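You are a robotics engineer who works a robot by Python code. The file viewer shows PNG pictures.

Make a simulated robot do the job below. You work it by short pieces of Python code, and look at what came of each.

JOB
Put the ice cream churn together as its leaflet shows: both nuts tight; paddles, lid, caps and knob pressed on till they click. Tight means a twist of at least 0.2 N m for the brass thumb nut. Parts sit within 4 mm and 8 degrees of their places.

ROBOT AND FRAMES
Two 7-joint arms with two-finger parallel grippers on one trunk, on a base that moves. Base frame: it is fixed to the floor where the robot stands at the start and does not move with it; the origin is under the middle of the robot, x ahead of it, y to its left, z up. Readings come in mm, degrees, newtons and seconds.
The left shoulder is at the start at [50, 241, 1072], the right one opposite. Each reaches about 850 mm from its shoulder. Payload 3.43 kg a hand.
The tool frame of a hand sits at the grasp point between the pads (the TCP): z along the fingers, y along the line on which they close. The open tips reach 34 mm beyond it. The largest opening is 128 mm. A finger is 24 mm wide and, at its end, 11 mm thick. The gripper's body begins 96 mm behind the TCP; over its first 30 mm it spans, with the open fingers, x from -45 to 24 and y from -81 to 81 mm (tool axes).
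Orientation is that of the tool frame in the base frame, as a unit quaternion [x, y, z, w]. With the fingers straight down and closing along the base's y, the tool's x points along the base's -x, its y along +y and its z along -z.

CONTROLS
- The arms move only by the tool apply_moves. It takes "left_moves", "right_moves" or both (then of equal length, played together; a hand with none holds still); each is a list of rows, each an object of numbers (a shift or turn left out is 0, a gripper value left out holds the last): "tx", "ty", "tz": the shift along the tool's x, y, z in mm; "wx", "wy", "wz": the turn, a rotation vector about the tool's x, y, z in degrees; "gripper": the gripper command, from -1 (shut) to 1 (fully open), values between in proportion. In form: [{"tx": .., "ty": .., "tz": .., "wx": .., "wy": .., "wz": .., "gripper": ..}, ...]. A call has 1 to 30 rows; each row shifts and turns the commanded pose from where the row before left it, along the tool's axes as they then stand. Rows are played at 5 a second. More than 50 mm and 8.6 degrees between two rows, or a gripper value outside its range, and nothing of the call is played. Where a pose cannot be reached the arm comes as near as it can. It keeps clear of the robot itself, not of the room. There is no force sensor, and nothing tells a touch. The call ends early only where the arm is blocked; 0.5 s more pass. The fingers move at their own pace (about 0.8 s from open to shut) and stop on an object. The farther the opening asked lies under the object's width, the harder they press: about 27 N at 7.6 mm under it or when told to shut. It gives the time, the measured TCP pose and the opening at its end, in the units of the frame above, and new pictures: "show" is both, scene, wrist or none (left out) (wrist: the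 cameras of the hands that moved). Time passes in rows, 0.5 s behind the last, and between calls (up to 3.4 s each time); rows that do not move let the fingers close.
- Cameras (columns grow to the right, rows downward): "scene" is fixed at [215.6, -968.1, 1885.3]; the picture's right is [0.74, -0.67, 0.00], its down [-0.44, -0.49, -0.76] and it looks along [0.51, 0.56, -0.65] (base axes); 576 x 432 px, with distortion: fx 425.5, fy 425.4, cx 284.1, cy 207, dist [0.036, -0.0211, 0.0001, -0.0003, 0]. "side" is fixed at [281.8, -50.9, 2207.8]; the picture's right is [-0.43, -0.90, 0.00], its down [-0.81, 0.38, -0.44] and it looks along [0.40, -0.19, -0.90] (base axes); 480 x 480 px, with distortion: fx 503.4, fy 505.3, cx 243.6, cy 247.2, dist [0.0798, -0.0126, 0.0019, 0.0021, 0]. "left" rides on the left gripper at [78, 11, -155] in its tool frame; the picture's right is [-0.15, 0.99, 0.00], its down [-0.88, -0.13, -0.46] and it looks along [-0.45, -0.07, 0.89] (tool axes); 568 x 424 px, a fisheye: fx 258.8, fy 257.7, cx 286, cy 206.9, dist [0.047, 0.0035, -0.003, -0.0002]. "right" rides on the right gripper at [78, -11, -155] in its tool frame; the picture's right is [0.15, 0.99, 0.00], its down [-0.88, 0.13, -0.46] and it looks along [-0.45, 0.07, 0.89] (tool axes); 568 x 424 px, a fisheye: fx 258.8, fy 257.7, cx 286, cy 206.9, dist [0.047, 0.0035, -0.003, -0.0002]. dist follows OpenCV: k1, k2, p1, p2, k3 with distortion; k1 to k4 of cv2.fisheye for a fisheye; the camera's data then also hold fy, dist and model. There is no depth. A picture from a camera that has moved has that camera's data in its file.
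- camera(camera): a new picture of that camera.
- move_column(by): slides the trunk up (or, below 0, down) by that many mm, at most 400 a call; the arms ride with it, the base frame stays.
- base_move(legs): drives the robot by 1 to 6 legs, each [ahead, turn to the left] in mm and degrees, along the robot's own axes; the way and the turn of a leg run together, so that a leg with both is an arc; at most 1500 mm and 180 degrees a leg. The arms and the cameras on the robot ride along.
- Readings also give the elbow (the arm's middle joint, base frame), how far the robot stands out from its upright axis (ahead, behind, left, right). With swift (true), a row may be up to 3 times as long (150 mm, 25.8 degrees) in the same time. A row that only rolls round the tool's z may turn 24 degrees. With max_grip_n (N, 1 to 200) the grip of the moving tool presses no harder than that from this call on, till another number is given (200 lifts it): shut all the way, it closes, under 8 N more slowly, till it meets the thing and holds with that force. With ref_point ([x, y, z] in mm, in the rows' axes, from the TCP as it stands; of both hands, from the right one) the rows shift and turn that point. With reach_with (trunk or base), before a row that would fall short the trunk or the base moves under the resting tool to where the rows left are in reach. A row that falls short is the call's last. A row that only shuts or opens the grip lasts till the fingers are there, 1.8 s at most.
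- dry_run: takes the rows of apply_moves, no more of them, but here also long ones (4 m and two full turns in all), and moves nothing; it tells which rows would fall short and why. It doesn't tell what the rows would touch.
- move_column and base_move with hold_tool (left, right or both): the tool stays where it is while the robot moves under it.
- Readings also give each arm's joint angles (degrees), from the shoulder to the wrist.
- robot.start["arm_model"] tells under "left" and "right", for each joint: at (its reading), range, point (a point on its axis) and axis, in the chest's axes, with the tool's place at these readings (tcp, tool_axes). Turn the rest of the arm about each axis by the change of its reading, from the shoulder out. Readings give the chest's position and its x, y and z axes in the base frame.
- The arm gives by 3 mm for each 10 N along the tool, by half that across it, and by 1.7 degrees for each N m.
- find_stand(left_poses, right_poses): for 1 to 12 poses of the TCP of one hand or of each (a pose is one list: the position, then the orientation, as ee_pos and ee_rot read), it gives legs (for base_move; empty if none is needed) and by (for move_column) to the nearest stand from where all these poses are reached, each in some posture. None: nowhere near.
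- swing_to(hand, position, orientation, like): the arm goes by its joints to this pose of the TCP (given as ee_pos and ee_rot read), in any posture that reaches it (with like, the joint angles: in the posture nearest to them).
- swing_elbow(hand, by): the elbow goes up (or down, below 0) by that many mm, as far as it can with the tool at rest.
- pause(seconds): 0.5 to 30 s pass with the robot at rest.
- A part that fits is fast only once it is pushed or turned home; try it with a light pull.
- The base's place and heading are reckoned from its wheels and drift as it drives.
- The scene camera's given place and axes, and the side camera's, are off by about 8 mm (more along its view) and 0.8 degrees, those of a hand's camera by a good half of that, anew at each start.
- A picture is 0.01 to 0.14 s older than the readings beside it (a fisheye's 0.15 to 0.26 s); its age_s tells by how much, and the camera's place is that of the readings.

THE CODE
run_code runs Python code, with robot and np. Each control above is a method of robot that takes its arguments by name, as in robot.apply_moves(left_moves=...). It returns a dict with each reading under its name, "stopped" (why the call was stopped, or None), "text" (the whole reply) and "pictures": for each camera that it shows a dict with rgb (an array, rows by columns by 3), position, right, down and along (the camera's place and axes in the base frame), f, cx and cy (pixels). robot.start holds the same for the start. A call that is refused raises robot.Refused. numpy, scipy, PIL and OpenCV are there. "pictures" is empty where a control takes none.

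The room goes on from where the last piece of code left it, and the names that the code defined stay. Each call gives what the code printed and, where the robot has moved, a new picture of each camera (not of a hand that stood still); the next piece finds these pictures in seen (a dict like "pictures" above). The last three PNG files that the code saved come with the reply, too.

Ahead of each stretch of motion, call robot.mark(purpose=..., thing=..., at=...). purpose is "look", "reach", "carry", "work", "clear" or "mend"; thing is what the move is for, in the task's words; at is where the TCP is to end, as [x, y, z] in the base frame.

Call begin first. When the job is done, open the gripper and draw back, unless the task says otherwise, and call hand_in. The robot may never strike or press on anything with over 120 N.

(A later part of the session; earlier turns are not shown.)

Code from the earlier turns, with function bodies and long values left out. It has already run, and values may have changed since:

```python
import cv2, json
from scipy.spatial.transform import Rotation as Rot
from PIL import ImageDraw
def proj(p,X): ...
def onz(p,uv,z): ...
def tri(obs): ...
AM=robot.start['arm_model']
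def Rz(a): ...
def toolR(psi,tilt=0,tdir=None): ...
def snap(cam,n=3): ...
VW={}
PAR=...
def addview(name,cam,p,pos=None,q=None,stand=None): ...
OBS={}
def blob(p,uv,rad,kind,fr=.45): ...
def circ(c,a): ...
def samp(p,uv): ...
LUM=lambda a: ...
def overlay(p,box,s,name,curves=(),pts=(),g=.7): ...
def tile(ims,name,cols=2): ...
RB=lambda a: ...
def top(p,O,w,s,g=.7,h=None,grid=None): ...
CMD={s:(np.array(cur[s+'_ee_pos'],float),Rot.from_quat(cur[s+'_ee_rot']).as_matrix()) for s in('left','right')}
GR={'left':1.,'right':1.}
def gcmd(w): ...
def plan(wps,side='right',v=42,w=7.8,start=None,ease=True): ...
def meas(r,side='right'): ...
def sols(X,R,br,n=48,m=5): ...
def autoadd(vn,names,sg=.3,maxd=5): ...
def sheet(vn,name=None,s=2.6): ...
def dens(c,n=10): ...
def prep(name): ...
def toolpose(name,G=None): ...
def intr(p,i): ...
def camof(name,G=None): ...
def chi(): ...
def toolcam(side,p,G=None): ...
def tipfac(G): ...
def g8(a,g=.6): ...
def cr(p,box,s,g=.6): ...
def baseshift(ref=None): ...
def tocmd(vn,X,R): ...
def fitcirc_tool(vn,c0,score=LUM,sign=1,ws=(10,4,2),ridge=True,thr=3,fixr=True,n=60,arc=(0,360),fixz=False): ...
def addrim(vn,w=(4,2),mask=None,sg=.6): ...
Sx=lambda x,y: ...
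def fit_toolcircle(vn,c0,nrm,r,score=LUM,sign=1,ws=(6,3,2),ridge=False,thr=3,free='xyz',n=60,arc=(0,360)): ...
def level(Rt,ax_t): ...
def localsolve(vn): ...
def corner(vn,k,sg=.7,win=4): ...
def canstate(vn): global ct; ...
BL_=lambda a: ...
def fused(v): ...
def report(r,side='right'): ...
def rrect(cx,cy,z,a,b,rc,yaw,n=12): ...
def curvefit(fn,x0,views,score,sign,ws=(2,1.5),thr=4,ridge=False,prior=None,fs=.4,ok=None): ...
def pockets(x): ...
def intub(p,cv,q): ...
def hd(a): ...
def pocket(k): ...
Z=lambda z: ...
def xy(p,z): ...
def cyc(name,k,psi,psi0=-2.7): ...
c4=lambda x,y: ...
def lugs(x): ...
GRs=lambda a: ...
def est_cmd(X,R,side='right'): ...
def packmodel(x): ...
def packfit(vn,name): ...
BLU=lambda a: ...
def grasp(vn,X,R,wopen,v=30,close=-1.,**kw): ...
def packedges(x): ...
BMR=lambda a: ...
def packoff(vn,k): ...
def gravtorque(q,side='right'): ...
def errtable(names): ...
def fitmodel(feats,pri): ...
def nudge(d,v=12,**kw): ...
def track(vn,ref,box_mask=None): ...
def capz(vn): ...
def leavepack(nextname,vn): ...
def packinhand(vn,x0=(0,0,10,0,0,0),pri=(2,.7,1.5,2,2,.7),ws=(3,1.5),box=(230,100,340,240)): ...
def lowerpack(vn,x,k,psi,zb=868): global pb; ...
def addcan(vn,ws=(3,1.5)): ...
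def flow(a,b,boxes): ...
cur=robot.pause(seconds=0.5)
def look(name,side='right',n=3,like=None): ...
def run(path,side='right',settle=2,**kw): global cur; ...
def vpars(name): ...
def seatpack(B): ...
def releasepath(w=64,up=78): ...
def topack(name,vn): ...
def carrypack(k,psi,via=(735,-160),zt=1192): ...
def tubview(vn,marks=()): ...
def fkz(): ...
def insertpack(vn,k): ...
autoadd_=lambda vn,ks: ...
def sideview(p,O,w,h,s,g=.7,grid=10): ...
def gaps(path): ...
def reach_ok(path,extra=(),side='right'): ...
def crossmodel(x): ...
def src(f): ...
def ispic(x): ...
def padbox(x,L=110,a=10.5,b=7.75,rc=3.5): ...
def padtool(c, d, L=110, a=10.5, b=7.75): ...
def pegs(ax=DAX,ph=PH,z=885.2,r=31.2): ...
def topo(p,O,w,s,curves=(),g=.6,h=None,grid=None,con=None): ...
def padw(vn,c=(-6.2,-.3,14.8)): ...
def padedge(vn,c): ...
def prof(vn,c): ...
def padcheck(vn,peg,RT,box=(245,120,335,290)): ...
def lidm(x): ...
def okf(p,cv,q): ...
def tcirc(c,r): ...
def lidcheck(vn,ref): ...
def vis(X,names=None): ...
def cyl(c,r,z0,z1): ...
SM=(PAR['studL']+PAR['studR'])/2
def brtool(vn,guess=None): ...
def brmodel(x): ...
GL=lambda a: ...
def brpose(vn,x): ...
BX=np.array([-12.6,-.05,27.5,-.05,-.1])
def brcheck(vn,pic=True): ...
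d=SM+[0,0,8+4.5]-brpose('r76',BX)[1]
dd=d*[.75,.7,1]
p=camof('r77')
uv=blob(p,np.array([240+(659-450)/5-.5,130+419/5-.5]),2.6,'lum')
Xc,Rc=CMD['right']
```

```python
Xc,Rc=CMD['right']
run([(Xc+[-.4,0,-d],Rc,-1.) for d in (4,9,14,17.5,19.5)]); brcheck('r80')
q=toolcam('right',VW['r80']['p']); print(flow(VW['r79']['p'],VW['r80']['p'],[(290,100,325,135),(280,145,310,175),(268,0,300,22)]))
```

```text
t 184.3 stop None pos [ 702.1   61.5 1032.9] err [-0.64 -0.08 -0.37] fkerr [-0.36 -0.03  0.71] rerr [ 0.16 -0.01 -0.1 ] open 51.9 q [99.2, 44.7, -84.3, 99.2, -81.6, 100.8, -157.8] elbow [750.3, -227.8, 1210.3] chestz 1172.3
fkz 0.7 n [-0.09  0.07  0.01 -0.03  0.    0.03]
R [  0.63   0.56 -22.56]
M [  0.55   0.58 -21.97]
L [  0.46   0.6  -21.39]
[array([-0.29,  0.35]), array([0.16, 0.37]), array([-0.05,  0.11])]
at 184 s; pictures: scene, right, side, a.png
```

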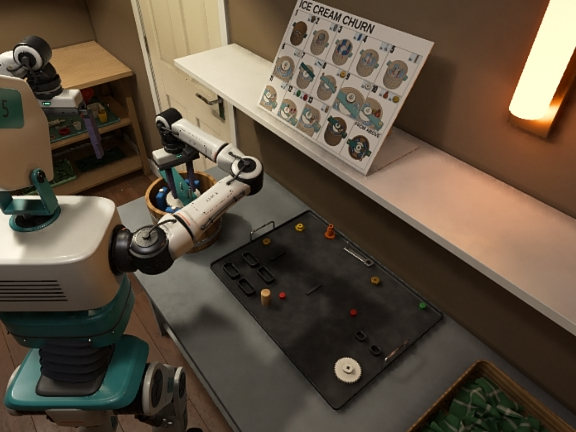

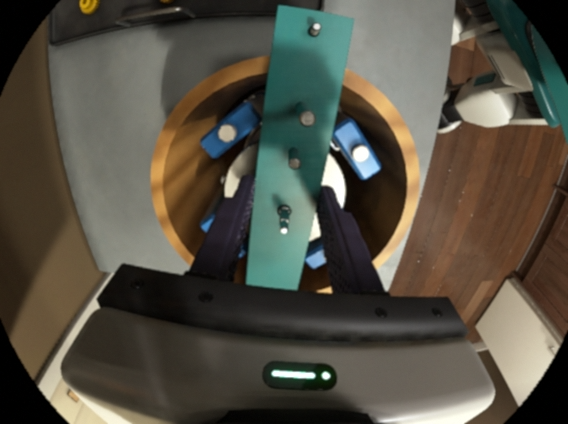

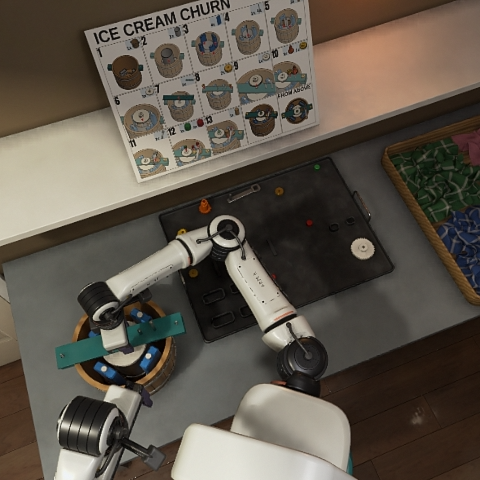

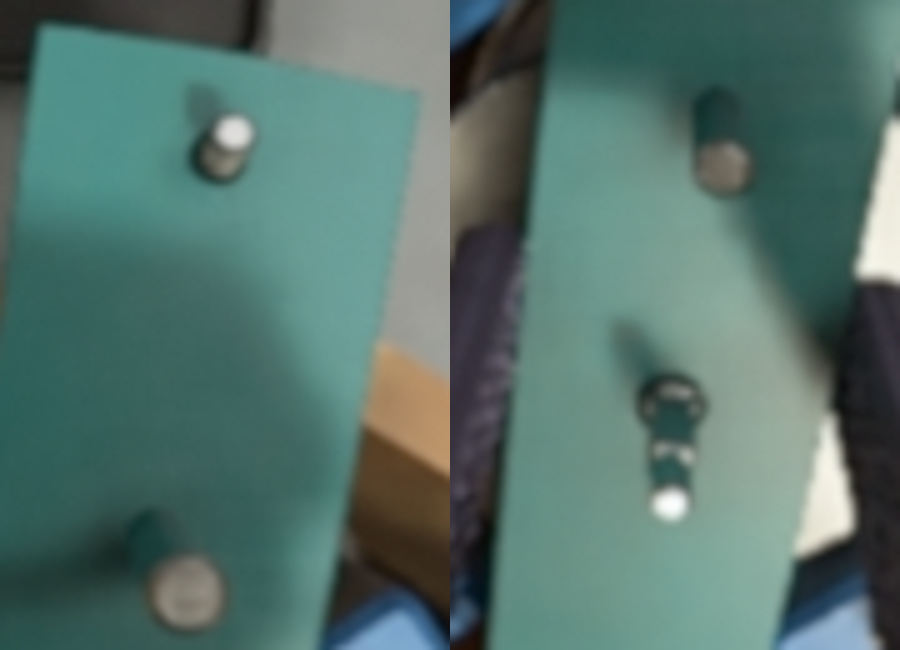

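```python
ims=[]
for k in ['nutL','nutR']:
    L_=[t for t in vis(PAR[k]) if t[1] not in('r3','r4','r5','r6','r7','r8','r10','r11','r14','r15','r17','r18','r21','r22','r23','r24')]
    print(k,[(vn,round(d)) for d,vn,u in L_[:12]])
    for d,vn,u in L_[:4]:
        p=camof(vn); kk=26*p['f']/d; im=overlay(p,(u[0]-kk,u[1]-kk,u[0]+kk,u[1]+kk),175/kk,None,cyl(PAR[k],14,824.6,PAR[k][2]),g=.7); ImageDraw.Draw(im).text((3,3),vn); ims.append(im)
tile(ims,'a.png',4)
```

```text
nutL [('r16', 318), ('r35', 318), ('r36', 322), ('r27', 362), ('r30', 374), ('r40', 443), ('r39', 450), ('r29', 461), ('r20', 479), ('r46', 479), ('r19', 490), ('r60', 500)]
nutR [('r9', 308), ('r61', 329), ('r62', 329), ('r43', 333), ('r44', 333), ('r53', 342), ('r54', 343), ('r52', 345), ('r42', 362), ('r36', 385), ('r35', 402), ('r30', 468)]
at 184 s; pictures: a.png
```

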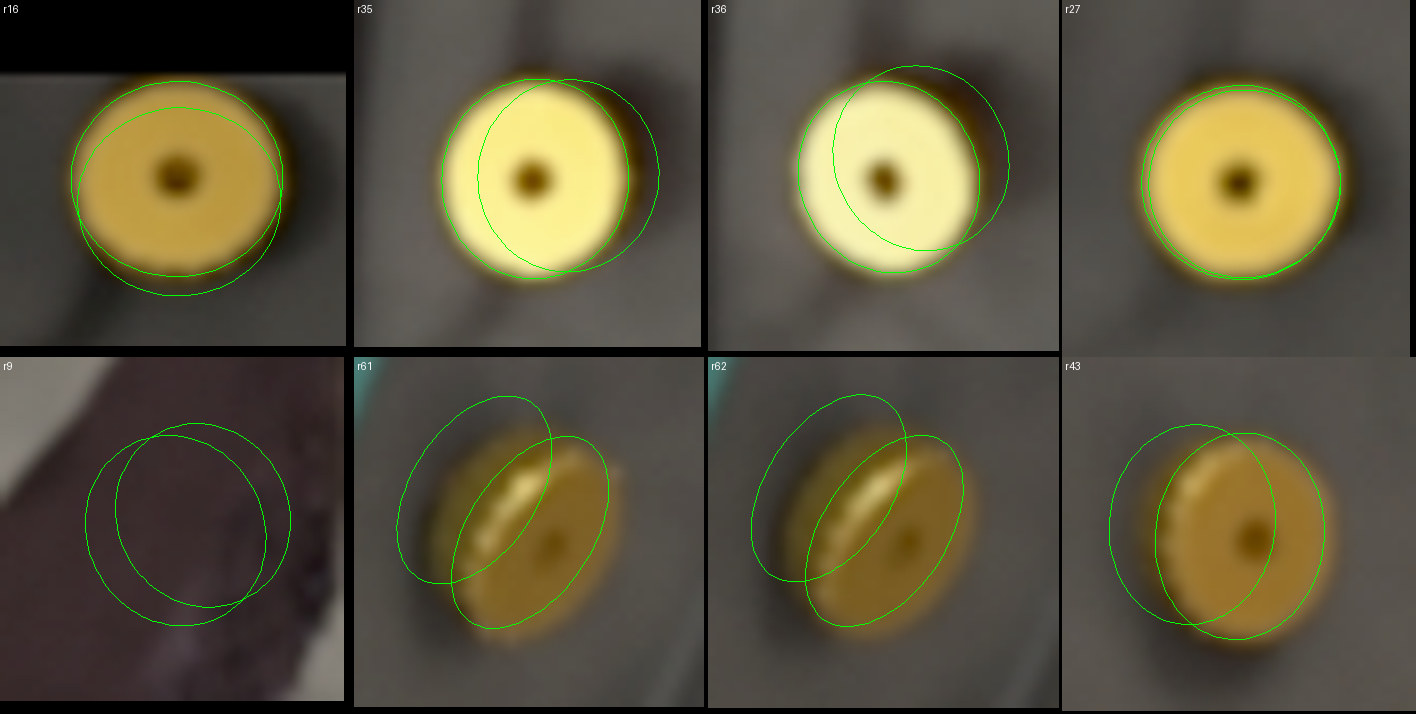

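```python
def holetri(X,vs,rad=3.):
    ob=[]
    for vn in vs:
        p=camof(vn); u=proj(p,X); d=np.linalg.norm(X-p['position']); b=blob(p,u,rad*p['f']/d,'dark'); b=blob(p,b,rad*p['f']/d,'dark'); ob.append((p,b))
    Y=tri(ob); Y=Y[0] if isinstance(Y,tuple) else Y
    return Y,[np.round(proj(p,Y)-b,2) for p,b in ob]
NL,e=holetri(PAR['nutL'],['r16','r35','r36','r27','r30']); print(NL,e)
NR,e=holetri(PAR['nutR']+[1.5,-1,1],['r43','r44','r52','r53','r42','r36','r61']); print(NR,e)
tile([top(camof(v),[862,-150,z],160,3.5,grid=10,h=140) for v,z in (('r27',824.6),('r27',860),('r35',860),('r60',860))],'a.png',2)
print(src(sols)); print(AM['right'][6] if isinstance(AM,dict) and isinstance(AM['right'],list) else '')
```

```text
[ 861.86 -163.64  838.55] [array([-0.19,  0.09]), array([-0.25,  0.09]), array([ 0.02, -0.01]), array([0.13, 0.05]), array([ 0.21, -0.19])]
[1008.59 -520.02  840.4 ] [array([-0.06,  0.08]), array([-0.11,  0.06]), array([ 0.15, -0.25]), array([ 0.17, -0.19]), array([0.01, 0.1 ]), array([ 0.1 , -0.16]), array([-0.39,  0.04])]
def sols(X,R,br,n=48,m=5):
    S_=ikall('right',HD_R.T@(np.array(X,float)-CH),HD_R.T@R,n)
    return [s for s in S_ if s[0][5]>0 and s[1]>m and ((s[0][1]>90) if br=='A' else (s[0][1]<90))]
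at 184 s; pictures: a.png
```

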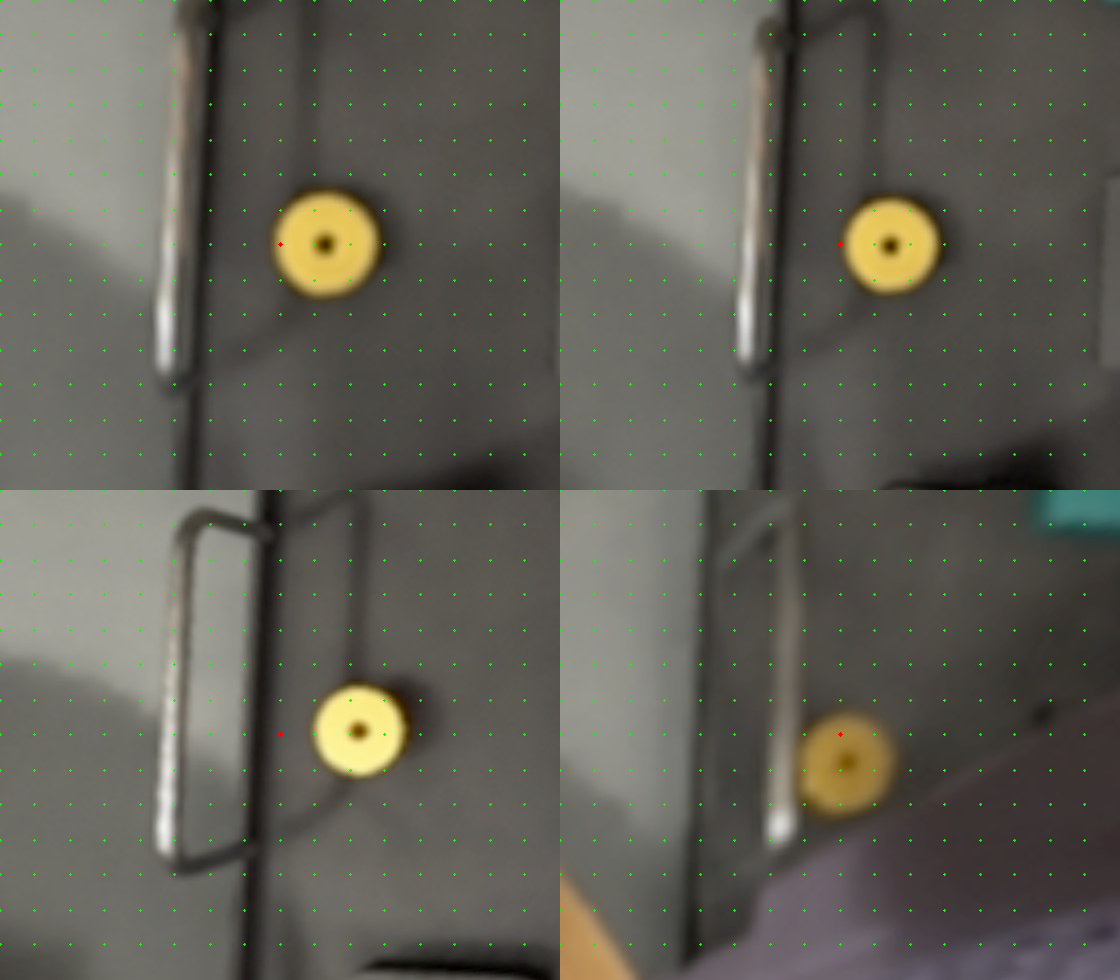

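```python
print(json.dumps(robot.start['arm_model']['right'])[:1500] if not isinstance(robot.start['arm_model']['right'],str) else '')
def j7(X,psi,br):
    S_=sols(X,toolR(psi),br); return [np.round(s[0]) for s in S_[::max(1,len(S_)//4)]]
for nm,X,br in (('nutL',xy(NL,861),'B'),('studL',xy(PAR['studL'],1045),'B'),('studR',xy(PAR['studR'],1045),'B'),('nutR',xy(NR,861),'A')):
    print(nm,j7(X,90,br))
```

```text
{"at": [-3.91, 144.01, 27.28, 73.8, -37.54, 115.16, -167.74], "range": [[-66.0, 170.0], [-23.0, 147.0], [-147.0, 147.0], [2.0, 144.0], [-164.0, 164.0], [-115.0, 115.0], [-172.0, 172.0]], "point": [[50.0, -176.8, 0.0], [50.0, -241.2, 0.0], [55.1, -295.8, 75.1], [85.2, -415.9, 254.4], [166.1, -410.8, 309.6], [346.6, -371.6, 396.3], [346.5, -371.5, 341.3]], "axis": [[0.0, -1.0, 0.0], [-0.9977, 0.0, 0.0682], [0.0551, -0.5876, 0.8073], [-0.4217, 0.7192, 0.5523], [0.8845, 0.1922, 0.4251], [-0.2128, 0.9771, 0.0009], [-0.0003, 0.0009, -1.0]], "slides": [false, false, false, false, false, false, false], "tcp": [346.5, -371.4, 160.3], "tool_axes": [[-1.0, -0.0004, 0.0003], [-0.0004, 1.0, 0.0009], [-0.0003, 0.0009, -1.0]]}
nutL [array([  60.,  -11.,   70.,   97.,  119.,  106., -119.]), array([  88.,  -13.,  101.,   97.,   93.,   79., -127.]), array([ 113.,   -1.,  130.,   97.,   66.,   51., -121.]), array([ 53.,  80., -61.,  97., -97.,  83., -26.]), array([  15.,   55.,    0.,   97., -123.,  110.,  -35.])]
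studL [array([ 122.,    6., -140.,   54.,  -36.,   79.,  -14.]), array([ 117.,   10., -126.,   54.,  -50.,   84.,   -9.]), array([ 111.,   14., -111.,   54.,  -64.,   90.,   -5.]), array([104.,  15., -96.,  54., -77.,  96.,  -3.]), array([ 97.,  15., -81.,  54., -90., 103.,  -2.]), array([  91.,   13.,  -66.,   54., -104.,  110.,   -3.])]
studR [array([ 152.,   56., -141.,  122.,  -62.,   80.,    7.]), array([ 144.,   61., -130.,  122.,  -65.,   86.,   10.]), array([ 132.,   65., -116.,  122.,  -69.,   92.,   12.]), array([117.,  66., -98., 122., -72.,  98.,  14.]), array([101.,  66., -80., 122., -75., 105.,  16.])]
nutR []
at 184 s; pictures: none, as the robot has not moved
```

```python
for x0 in (830,850,880):
    ob=[]
    out=[]
    for vn in ('r27','r35','r60'):
        p=camof(vn); ys=np.arange(-140,-110,.1); v=np.mean([LUM(samp(p,proj(p,np.c_[np.full(len(ys),x0+dx),ys,np.full(len(ys),874.)]))) for dx in (-2,0,2)],0); out.append(round(ys[v.argmax()],1))
    print(x0,out)
Xc,Rc=CMD['right']; NL[2]=838.; RN=toolR(233); Xg=xy(NL,861.5)
Xo=Xc+[0,0,1.5]; g0=GR['right']; GR['right']=gcmd(62)
path=[(Xo,Rc,gcmd(62))]+plan([(xy(Xo,1062),Rc,62),(xy(Xo,1082)+[14,-4,0],Rc,60),((770,-20,1070),toolR(252),48),((800,-115,985),toolR(243),42),((846,-166,925),toolR(235),41),(xy(Xg,892)+[0,-1,0],RN,41)],start=(Xo,Rc))
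GR['right']=g0
gaps(path); reach_ok(path,[(Xg,RN)])
for x,R_,g in path: print(np.round(x),round(np.degrees(np.arctan2(R_[1,0],R_[0,0]))%360),round((g+1)*64),round(np.linalg.norm(x[:2]-SM[:2])))
```

```text
830 [np.float64(-125.1), np.float64(-125.7), np.float64(-125.0)]
850 [np.float64(-125.5), np.float64(-126.1), np.float64(-125.9)]
880 [np.float64(-127.1), np.float64(-127.4), np.float64(-127.1)]
rows 12 shelf/wall gaps: hand 56 wrist 32
every row is in reach
[ 703.   62. 1035.] 262 62 12
[ 703.   62. 1059.] 262 62 12
[ 727.   50. 1082.] 260 58 33
[ 751.   18. 1077.] 256 53 73
[ 769.  -18. 1070.] 252 48 113
[ 781.  -52. 1051.] 249 46 148
[ 788.  -81. 1023.] 246 44 176
[ 797. -108.  993.] 244 43 204
[ 812. -135.  967.] 241 42 235
[ 833. -160.  943.] 237 41 267
[ 854. -166.  909.] 234 41 283
[ 862. -165.  892.] 233 41 286
at 184 s; pictures: scene, side
```

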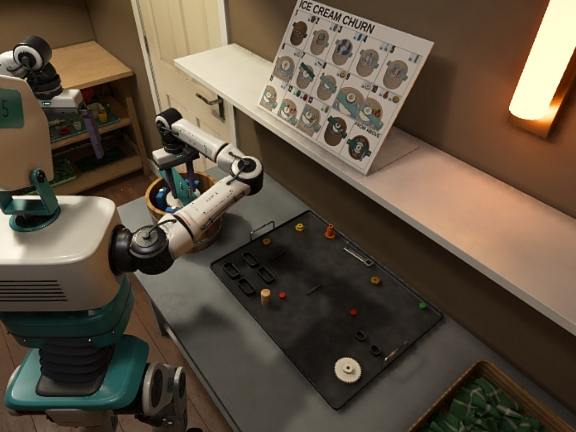

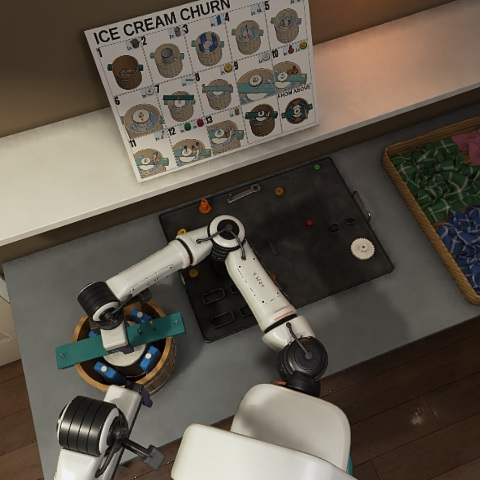

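```python
robot.mark(purpose='clear',thing='bridge',at=[727.,50.,1082.])
run(path[:1],settle=0)
robot.mark(purpose='reach',thing='first brass nut',at=[float(v) for v in Xg])
run(path[1:]); p=look('r81'); print(autoadd('r81',['red2','yellow','red1'],maxd=4)); 
PAR['nutL']=NL.copy(); u=proj(p,NL); OBS[('r81','nutL')]=(blob(p,u,3*p['f']/np.linalg.norm(NL-p['position']),'dark'),.3); localsolve('r81'); X,R=toolpose('r81'); print(PAR['n_r81'],X,X-Xg,Rot.from_matrix(R@RN.T).as_rotvec(degrees=True)); sheet('r81','a.png')
```

```text
t 185.0 stop None pos [ 701.9   61.6 1033.5] err [-0.84  0.02 -1.27] fkerr [-1.36 -0.57 -1.71] rerr [ 0.16 -0.01 -0.1 ] open 61.8 q [99.1, 44.8, -84.3, 99.5, -81.6, 100.7, -157.6] elbow [751.2, -226.3, 1209.8] chestz 1172.2
t 187.8 stop None pos [ 863.3 -167.   887.8] err [ 1.44 -2.36 -4.2 ] fkerr [ 1.35 -1.98 -4.39] rerr [-0.1   0.21 -0.13] open 40.9 q [82.7, 82.5, -90.4, 97.9, -91.9, 82.8, -169.1] elbow [714.1, -424.9, 1164.5] chestz 1171.8
['yellow']
[ 0.09  0.74  0.19  0.01 -0.04  0.12] [ 863.35 -165.94  888.01] [ 1.49 -2.31 26.51] [-0.14  0.14 -0.  ]
at 188 s; pictures: scene, right, side, a.png
```

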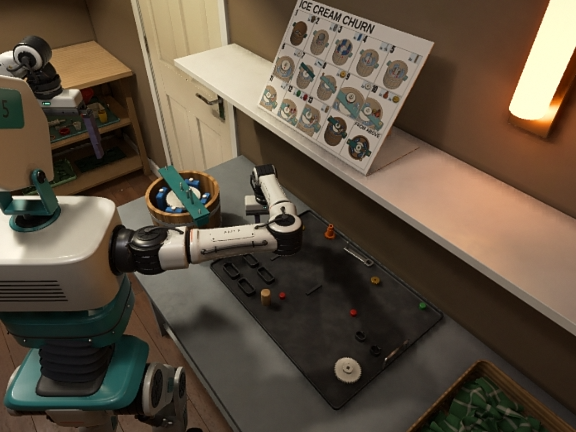

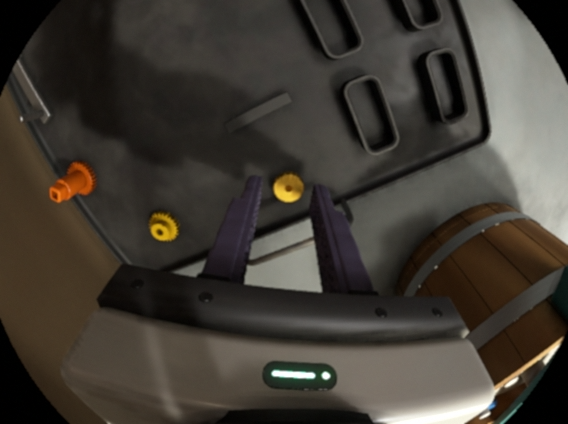

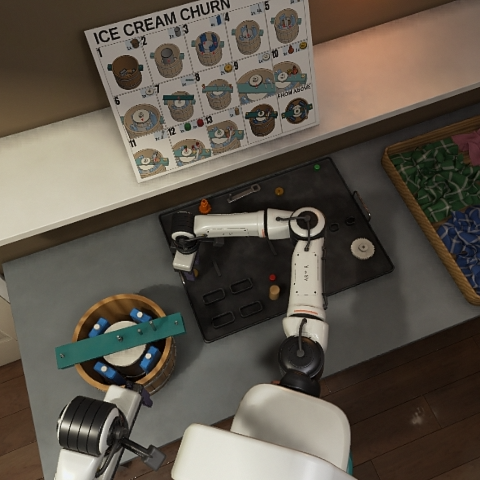

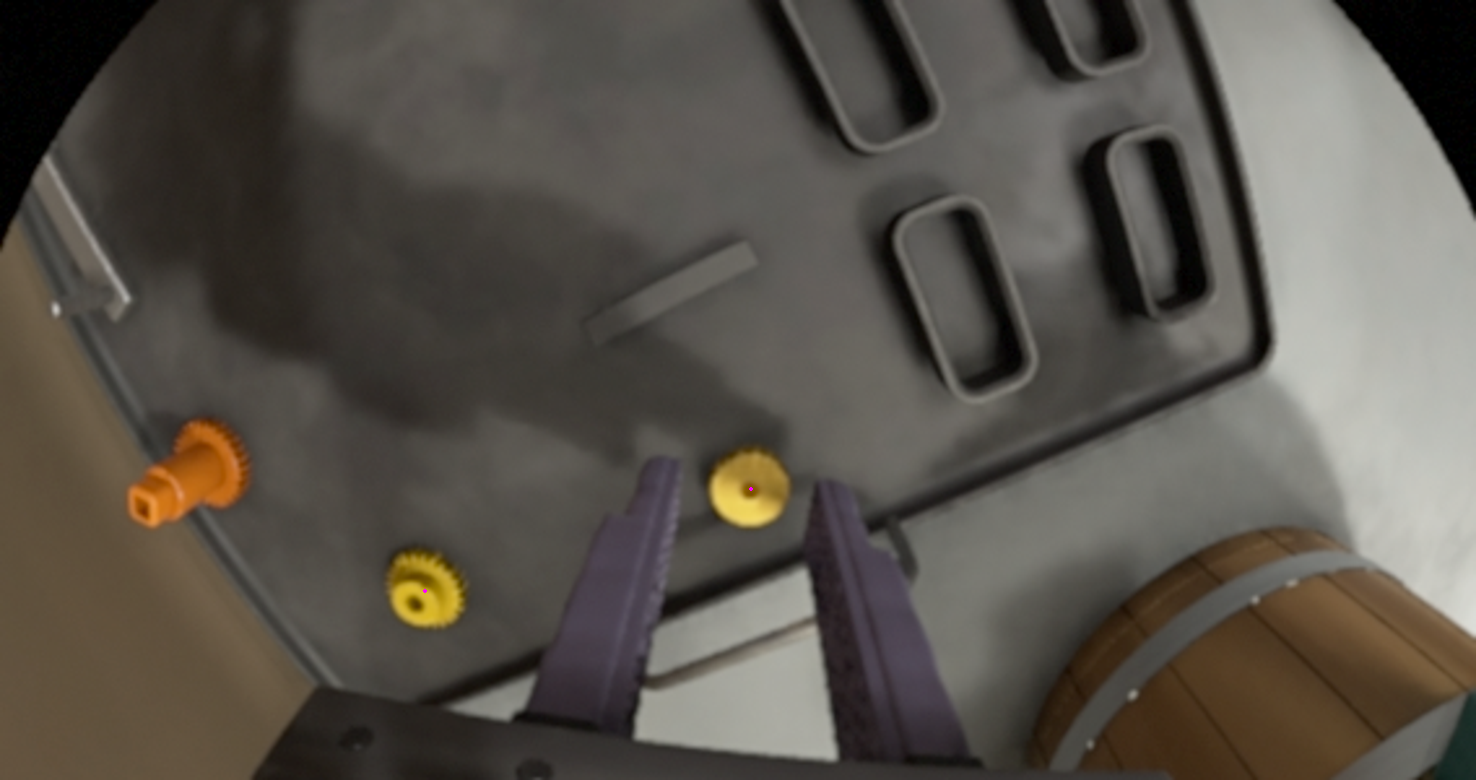

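```python
Xc,Rc=CMD['right']; Xn=np.array([Xc[0]-1.0,Xc[1]+1.2,864.8])
run(plan([(Xn,Rc,38)],v=10,ease=False)); p=look('r82')
def ncirc(vn,c0,r=14.6,score=RB,fixr=None,**kw):
    q=toolcam('right',VW[vn]['p'])
    x,data,m=curvefit(lambda x:[tcirc(x[:3],x[3])],[*c0,r],[q],score,0,ws=(3,2,1.5),thr=2,prior=[9,9,.01,9],**kw); return x,m
def nuthole(vn,c0):
    q=toolcam('right',VW[vn]['p']); c0=np.array(c0,float); rad=3*q['f']/np.linalg.norm(c0-q['position']); b=blob(q,proj(q,c0),rad,'dark'); b=blob(q,b,rad,'dark'); return onz(q,b,c0[2])
X,R=toolpose('r82'); nt=R.T@(NL-X); print(X,nt,nuthole('r82',nt))
q=toolcam('right',VW['r82']['p']); overlay(q,(246,160,330,230),10,'a.png',[tcirc(nt,14.6),tcirc(nt,3),tcirc(nt+[0,0,13],14.6)],g=.9)
```

```text
t 188.8 stop None pos [ 860.4 -164.9  861.8] err [-0.46 -1.46 -3.  ] fkerr [ 0.89 -1.08 -5.71] rerr [ 0.26 -0.   -0.18] open 37.8 q [81.1, 81.7, -93.7, 97.4, -92.9, 77.6, -168.5] elbow [718.3, -422.0, 1162.1] chestz 1174.5
[ 861.49 -164.59  860.48] [-0.92  0.25 22.48] [ 0.15  0.28 22.48]
at 189 s; pictures: scene, right, side, a.png
```

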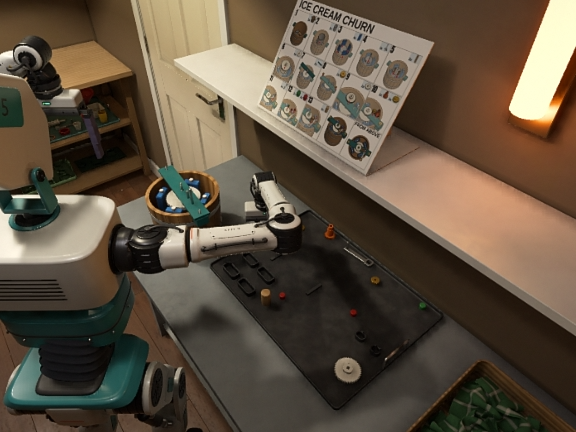

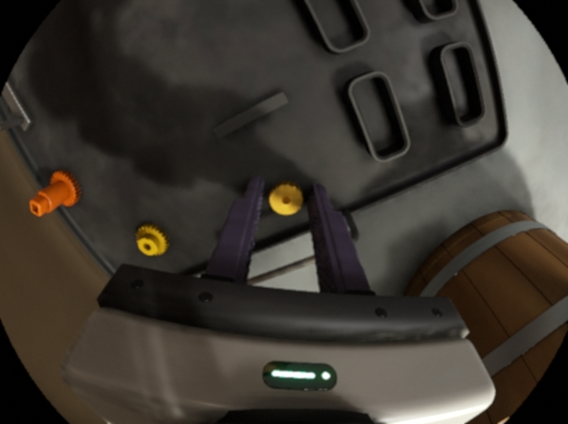

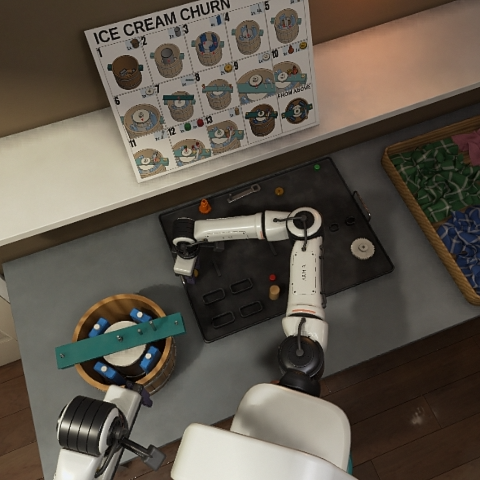

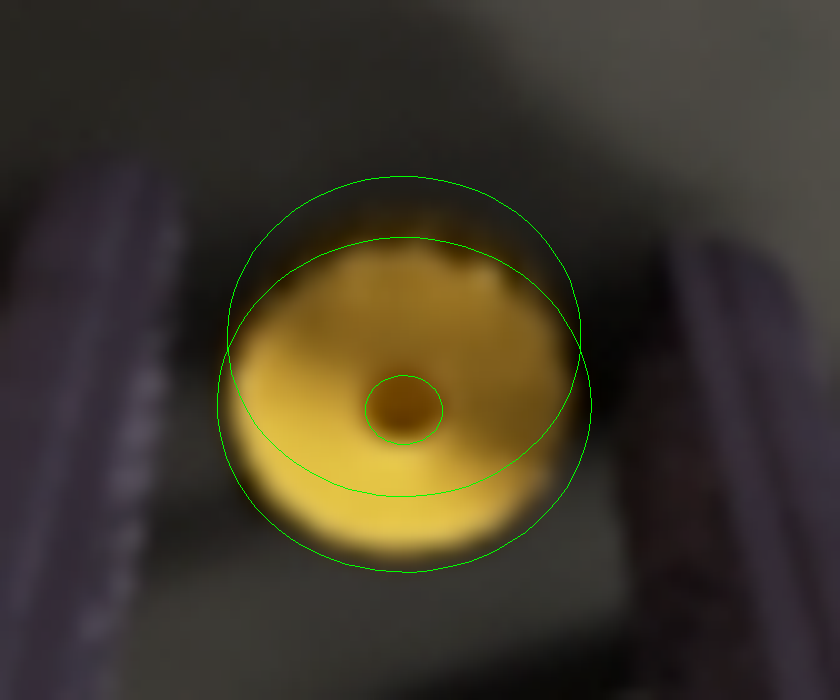

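```python
Xc,Rc=CMD['right']
r=run([(Xc,Rc,-1.)],settle=0); look('r83'); print(nuthole('r83',[0,0,22.8]))
SL=PAR['studL'].copy(); PSI0=251.; Xt=xy(SL,1066)
carry=plan([(Xc+[0,-.5,25],Rc),(Xc+[-10,2,70],toolR(234)),((802,-115,990),toolR(240)),((778,-20,1072),toolR(246)),((748,130,1086),toolR(250)),(xy(Xt,1078)+[2,-8,0],toolR(PSI0)),(Xt,toolR(PSI0))])
gaps(carry); ok=reach_ok(carry,[(xy(Xt,1050),toolR(PSI0-a)) for a in (0,110,220,325)])
if ok and 24<r['right_gripper_width']<31:
    robot.mark(purpose='carry',thing='first brass nut',at=[float(v) for v in xy(Xt,1056)])
    run(carry); look('r84'); print(nuthole('r84',[0,0,22.8])); addrim('r84',(4,2)); print(autoadd('r84',['cap0','cap1','cap2','cap3','studR'],maxd=3)); localsolve('r84'); print(PAR['n_r84'],toolpose('r84')[0]-SL); sheet('r84','a.png')
```

```text
t 189.6 stop None pos [ 860.4 -164.9  861.9] err [-0.46 -1.46 -2.9 ] fkerr [ 0.89 -1.08 -5.71] rerr [ 0.26 -0.   -0.18] open 24.9 q [81.1, 81.7, -93.7, 97.4, -92.9, 77.6, -168.5] elbow [718.3, -422.0, 1162.1] chestz 1174.5
[-0.59  5.25 22.8 ]
rows 14 shelf/wall gaps: hand 48 wrist 29
every row is in reach
t 193.3 stop None pos [ 722.7  209.9 1062.5] err [-0.92 -0.22 -3.5 ] fkerr [-1.44 -0.78 -2.31] rerr [-0.03 -0.16 -0.12] open 24.9 q [101.6, 14.6, -85.8, 53.1, -85.3, 102.4, -163.3] elbow [690.3, -81.5, 1232.3] chestz 1170.4
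[ 0.78  0.47 22.8 ]
['cap0', 'cap1']
[-0.12  0.34 -0.16 -0.01 -0.02  0.07] [-1.22 -0.15 43.05]
at 193 s; pictures: scene, right, side, a.png
```

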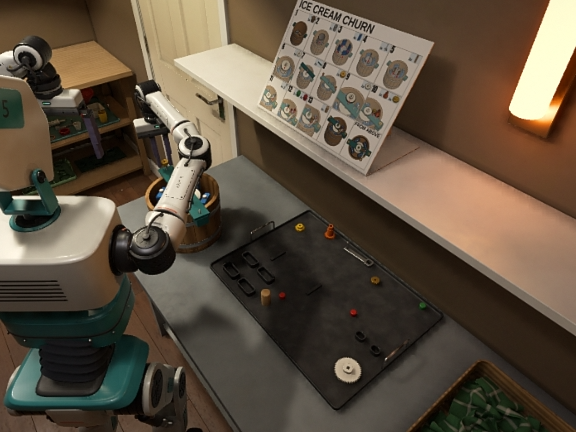

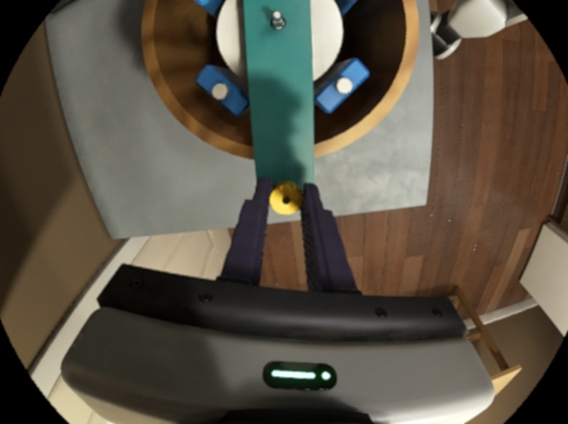

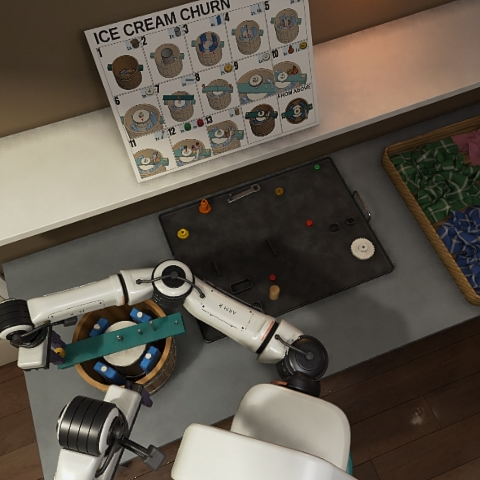

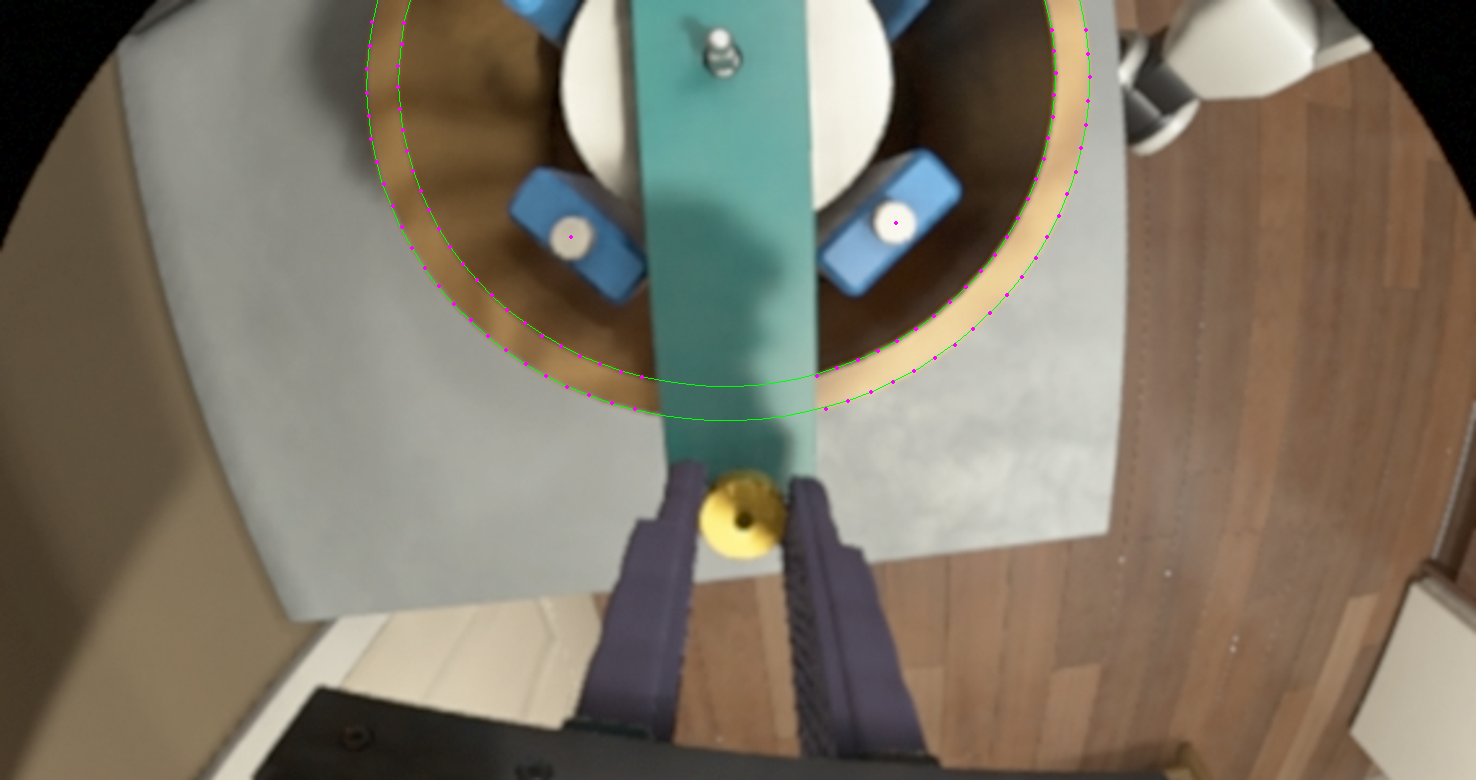

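```python
ims=[]
for vn in ['r82','r83','r84']:
    q=toolcam('right',VW[vn]['p'])
    A=np.radians(np.linspace(110,250,30))
    x,data,m=curvefit(lambda x:[circ([*x[:3],x[3]],A)],[0,0,22.8,13],[q],RB,0,ws=(3,2,1.5),thr=2,prior=[9,9,.01,.01]); print(vn,x,m)
    ims.append(overlay(q,(261,175,311,225),9,None,[tcirc(x[:3],13),tcirc(x[:3],3),tcirc(x[:3]+[0,0,8],13)],g=.6))
tile(ims,'a.png',3)
sd=snap('side',4); sc=snap('scene',4); addview('side84','side',sd); addview('scene84','scene',sc)
ims=[]
for vn in ['side84','scene84']:
    p=camof(vn); u=proj(p,SL); ims.append(overlay(p,(u[0]-25,u[1]-25,u[0]+25,u[1]+25),12,None,cyl(SL,3,1006.6,1020.5),g=.6))
tile(ims,'b.png')
```

```text
r82 [-0.73 -0.04 22.8  13.  ] 0.006983894971519981
r83 [-0.72 -0.04 22.8  13.  ] 0.013007871202945338
r84 [-0.53 -0.27 22.8  13.  ] 0.12200055081513159
at 193 s; pictures: a.png, b.png
```

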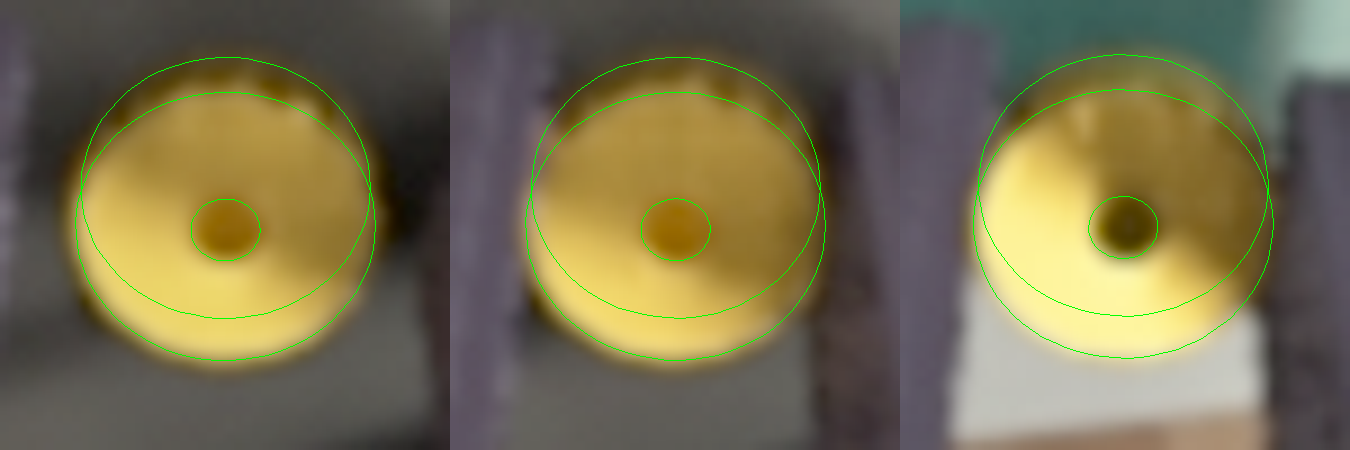

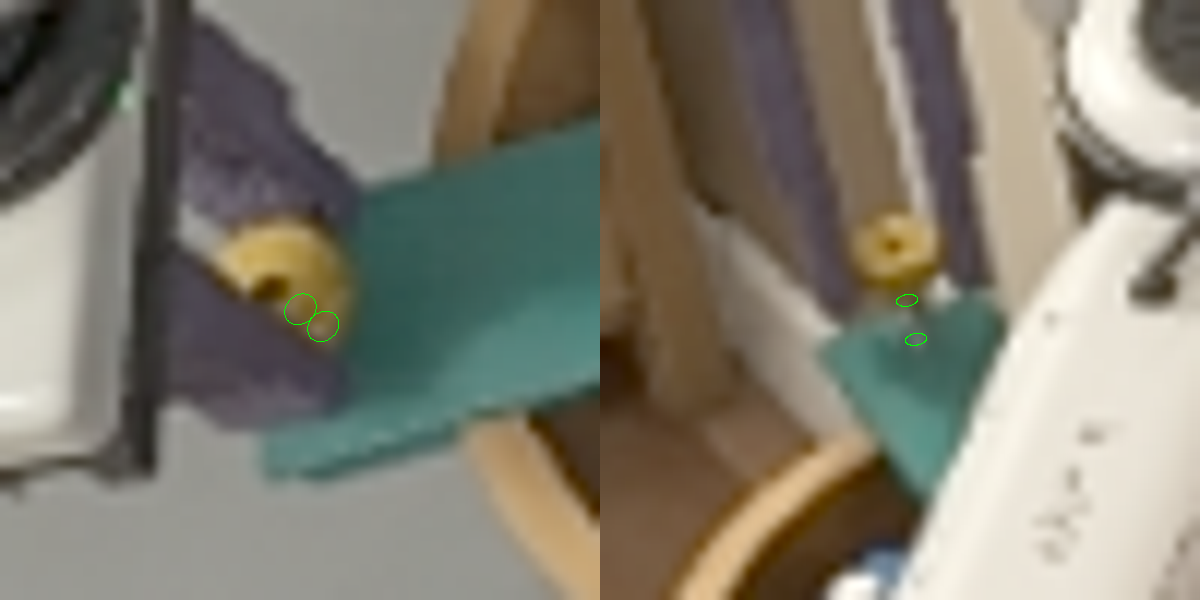

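```python
nb=np.array([-.7,0,35.9])
def nutcheck(vn,S,pic=True,marks=('cap0','cap1','cap2','cap3')):
    look(vn)
    try: addrim(vn,(4,2))
    except Exception as e: print('no rim')
    autoadd(vn,list(marks),maxd=3)
    if any(k[0]==vn for k in OBS): localsolve(vn)
    X,R=toolpose(vn); Xc,Rc=CMD['right']
    print(vn,'fkz',round(fkz(),1),'nut bottom-stud',X+R@nb-S,'rot err',Rot.from_matrix(R@Rc.T).as_rotvec(degrees=True),'j7',cur['right_joint angles'][6],'n',PAR['n_'+vn])
    if pic: overlay(camof(vn),(246,160,326,230),7,'a.png',[],g=.6)
Xc,Rc=CMD['right']
run([(Xc+[.6,-.3,-d],Rc,-1.) for d in (2,5)]); nutcheck('r85',SL,False)
```

```text
t 194.2 stop None pos [ 721.3  208.4 1059.1] err [-2.92 -1.42 -1.9 ] fkerr [-1.92 -0.47 -1.52] rerr [-0.03 -0.16 -0.12] open 24.9 q [101.2, 14.7, -85.9, 53.3, -85.4, 102.1, -163.3] elbow [690.8, -81.9, 1230.7] chestz 1170.4
r85 fkz -1.5 nut bottom-stud [-1.22  0.33  2.78] rot err [-0.14 -0.14  0.02] j7 -163.3 n [-0.03  0.7  -0.34  0.01 -0.03  0.07]
at 194 s; pictures: scene, right, side
```

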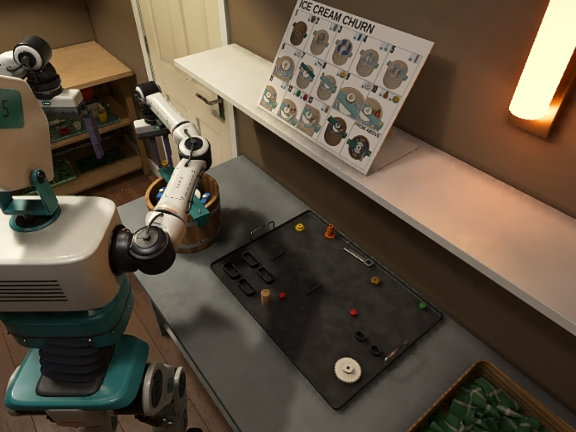

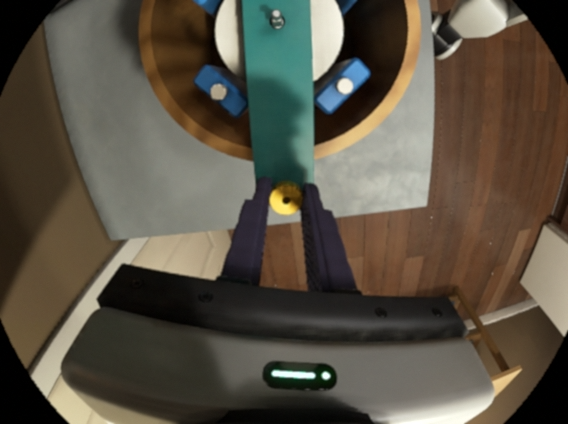

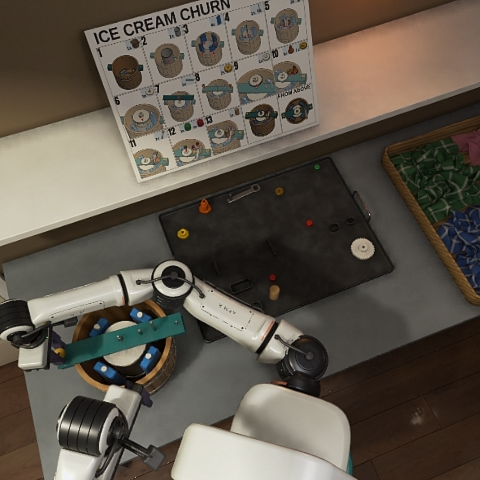

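```python
Xc,Rc=CMD['right']
run([(Xc+[.9,-.2,-d],Rc,-1.) for d in (1,3.5,6.5)]); nutcheck('r86',SL)
```

```text
t 195.3 stop None pos [ 723.4  209.5 1053.1] err [-1.72 -0.12 -1.4 ] fkerr [-1.21  0.16 -2.44] rerr [-0.09 -0.07 -0.12] open 24.9 q [100.5, 14.9, -86.1, 53.5, -85.7, 101.4, -163.3] elbow [689.5, -84.9, 1229.4] chestz 1170.4
r86 fkz -2.4 nut bottom-stud [ 0.14  0.3  -3.97] rot err [-0.12 -0.12  0.02] j7 -163.3 n [-0.3  -0.15 -0.27 -0.01 -0.03  0.07]
at 195 s; pictures: scene, right, side, a.png
```

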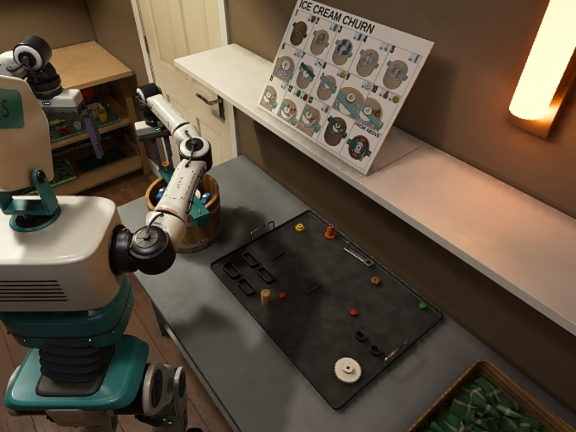

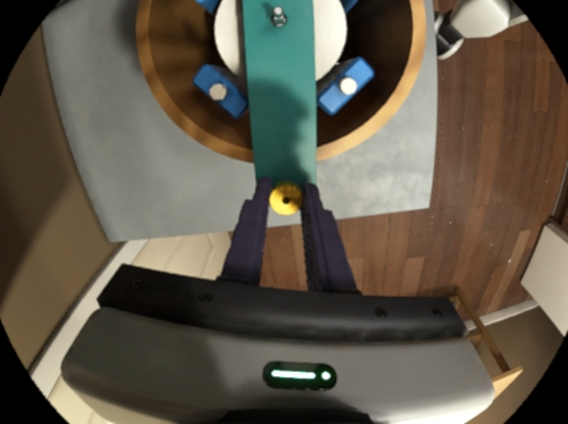

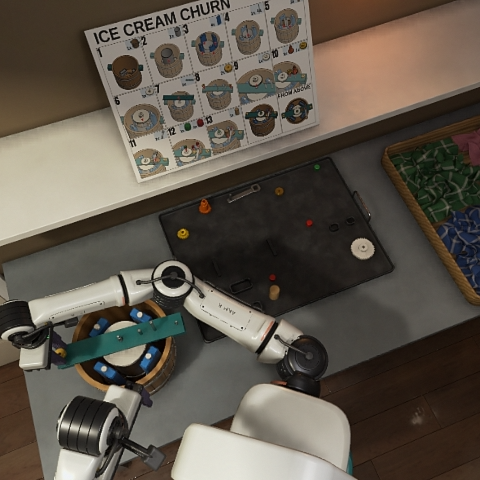

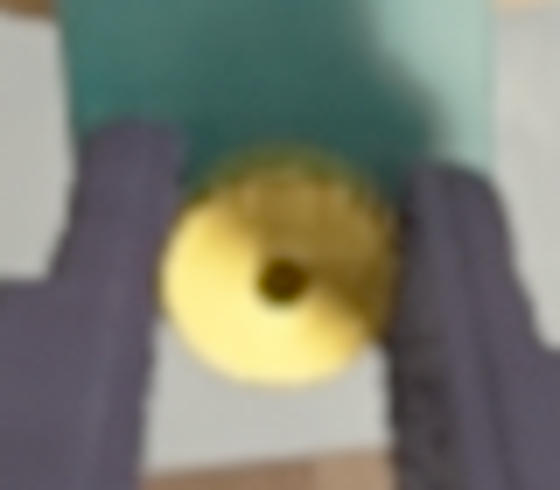

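```python
Xc,Rc=CMD['right']
run([(Xc+[0,0,-d],Rc,-1.) for d in (3.5,7)]); nutcheck('r87',SL)
```

```text
t 196.2 stop None pos [ 722.9  210.  1047.9] err [-2.22  0.38  0.4 ] fkerr [-1.14  0.51  0.34] rerr [-0.09 -0.07 -0.12] open 24.9 q [100.1, 15.0, -86.2, 53.7, -85.8, 101.0, -163.3] elbow [691.4, -81.6, 1223.8] chestz 1170.5
r87 fkz 0.3 nut bottom-stud [ 0.06  0.3  -8.42] rot err [-0.15 -0.08 -0.  ] j7 -163.3 n [-0.35 -0.64 -0.09 -0.02 -0.05  0.1 ]
at 196 s; pictures: scene, right, side, a.png
```

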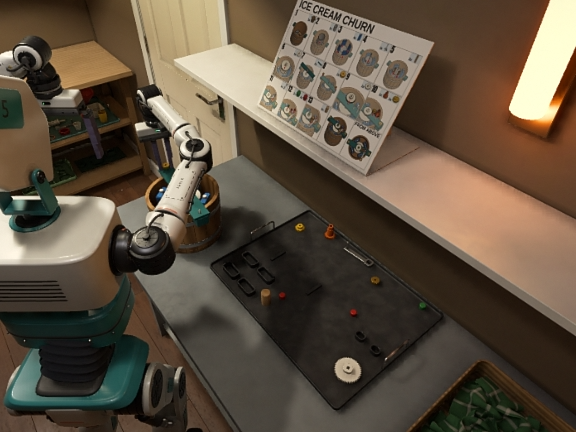

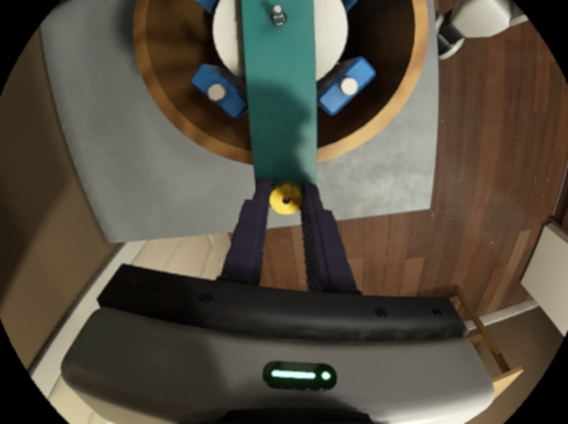

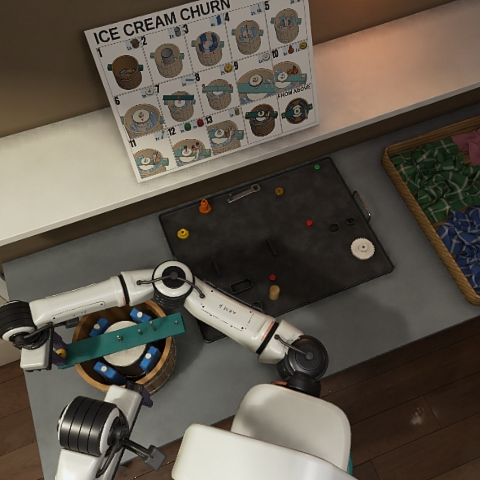

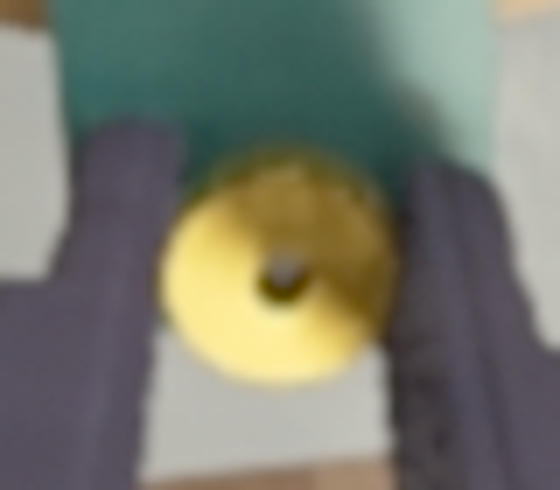

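```python
def roll(deg,ref=(0,0),step=23.8,settle=2,g=None,pre=(),**kw):
    global cur
    n=int(np.ceil(abs(deg)/step)); X,R=CMD['right']; rp=np.array([ref[0],ref[1],0.]); g=GR['right'] if g is None else g
    rows=list(pre)+[dict(wz=float(deg/n),gripper=round(g,4)) for _ in range(n)]+[dict(gripper=round(g,4))]*settle
    r=robot.apply_moves(right_moves=rows,ref_point=[float(v) for v in rp],**kw); cur=r
    R2=R@Rz(deg); CMD['right']=(X+R@rp-R2@rp,R2); GR['right']=g
    if r['stopped']:
        print('STOPPED',r['text']); report(r); CMD['right']=meas(r,'right'); raise RuntimeError('stopped')
    report(r); return r
robot.mark(purpose='work',thing='first brass nut, screw on',at=[float(v) for v in xy(SL,1044)])
roll(328,ref=(-.7,0)); nutcheck('r88',SL)
```

```text
t 199.5 stop None pos [ 723.6  208.6 1047.4] err [-1.9 -1.  -0.1] fkerr [-1.12 -0.01 -0.06] rerr [ 0.16  0.02 -0.09] open 24.9 q [105.3, 15.1, -97.7, 54.1, -75.9, 95.7, 163.9] elbow [686.8, -88.8, 1248.6] chestz 1170.1
r88 fkz -0.1 nut bottom-stud [ 2.47 -0.22 -8.94] rot err [ 0.12 -0.2   0.46] j7 163.9 n [ 2.1  -0.41 -0.05  0.03 -0.1   0.41]
at 200 s; pictures: scene, right, side, a.png
```

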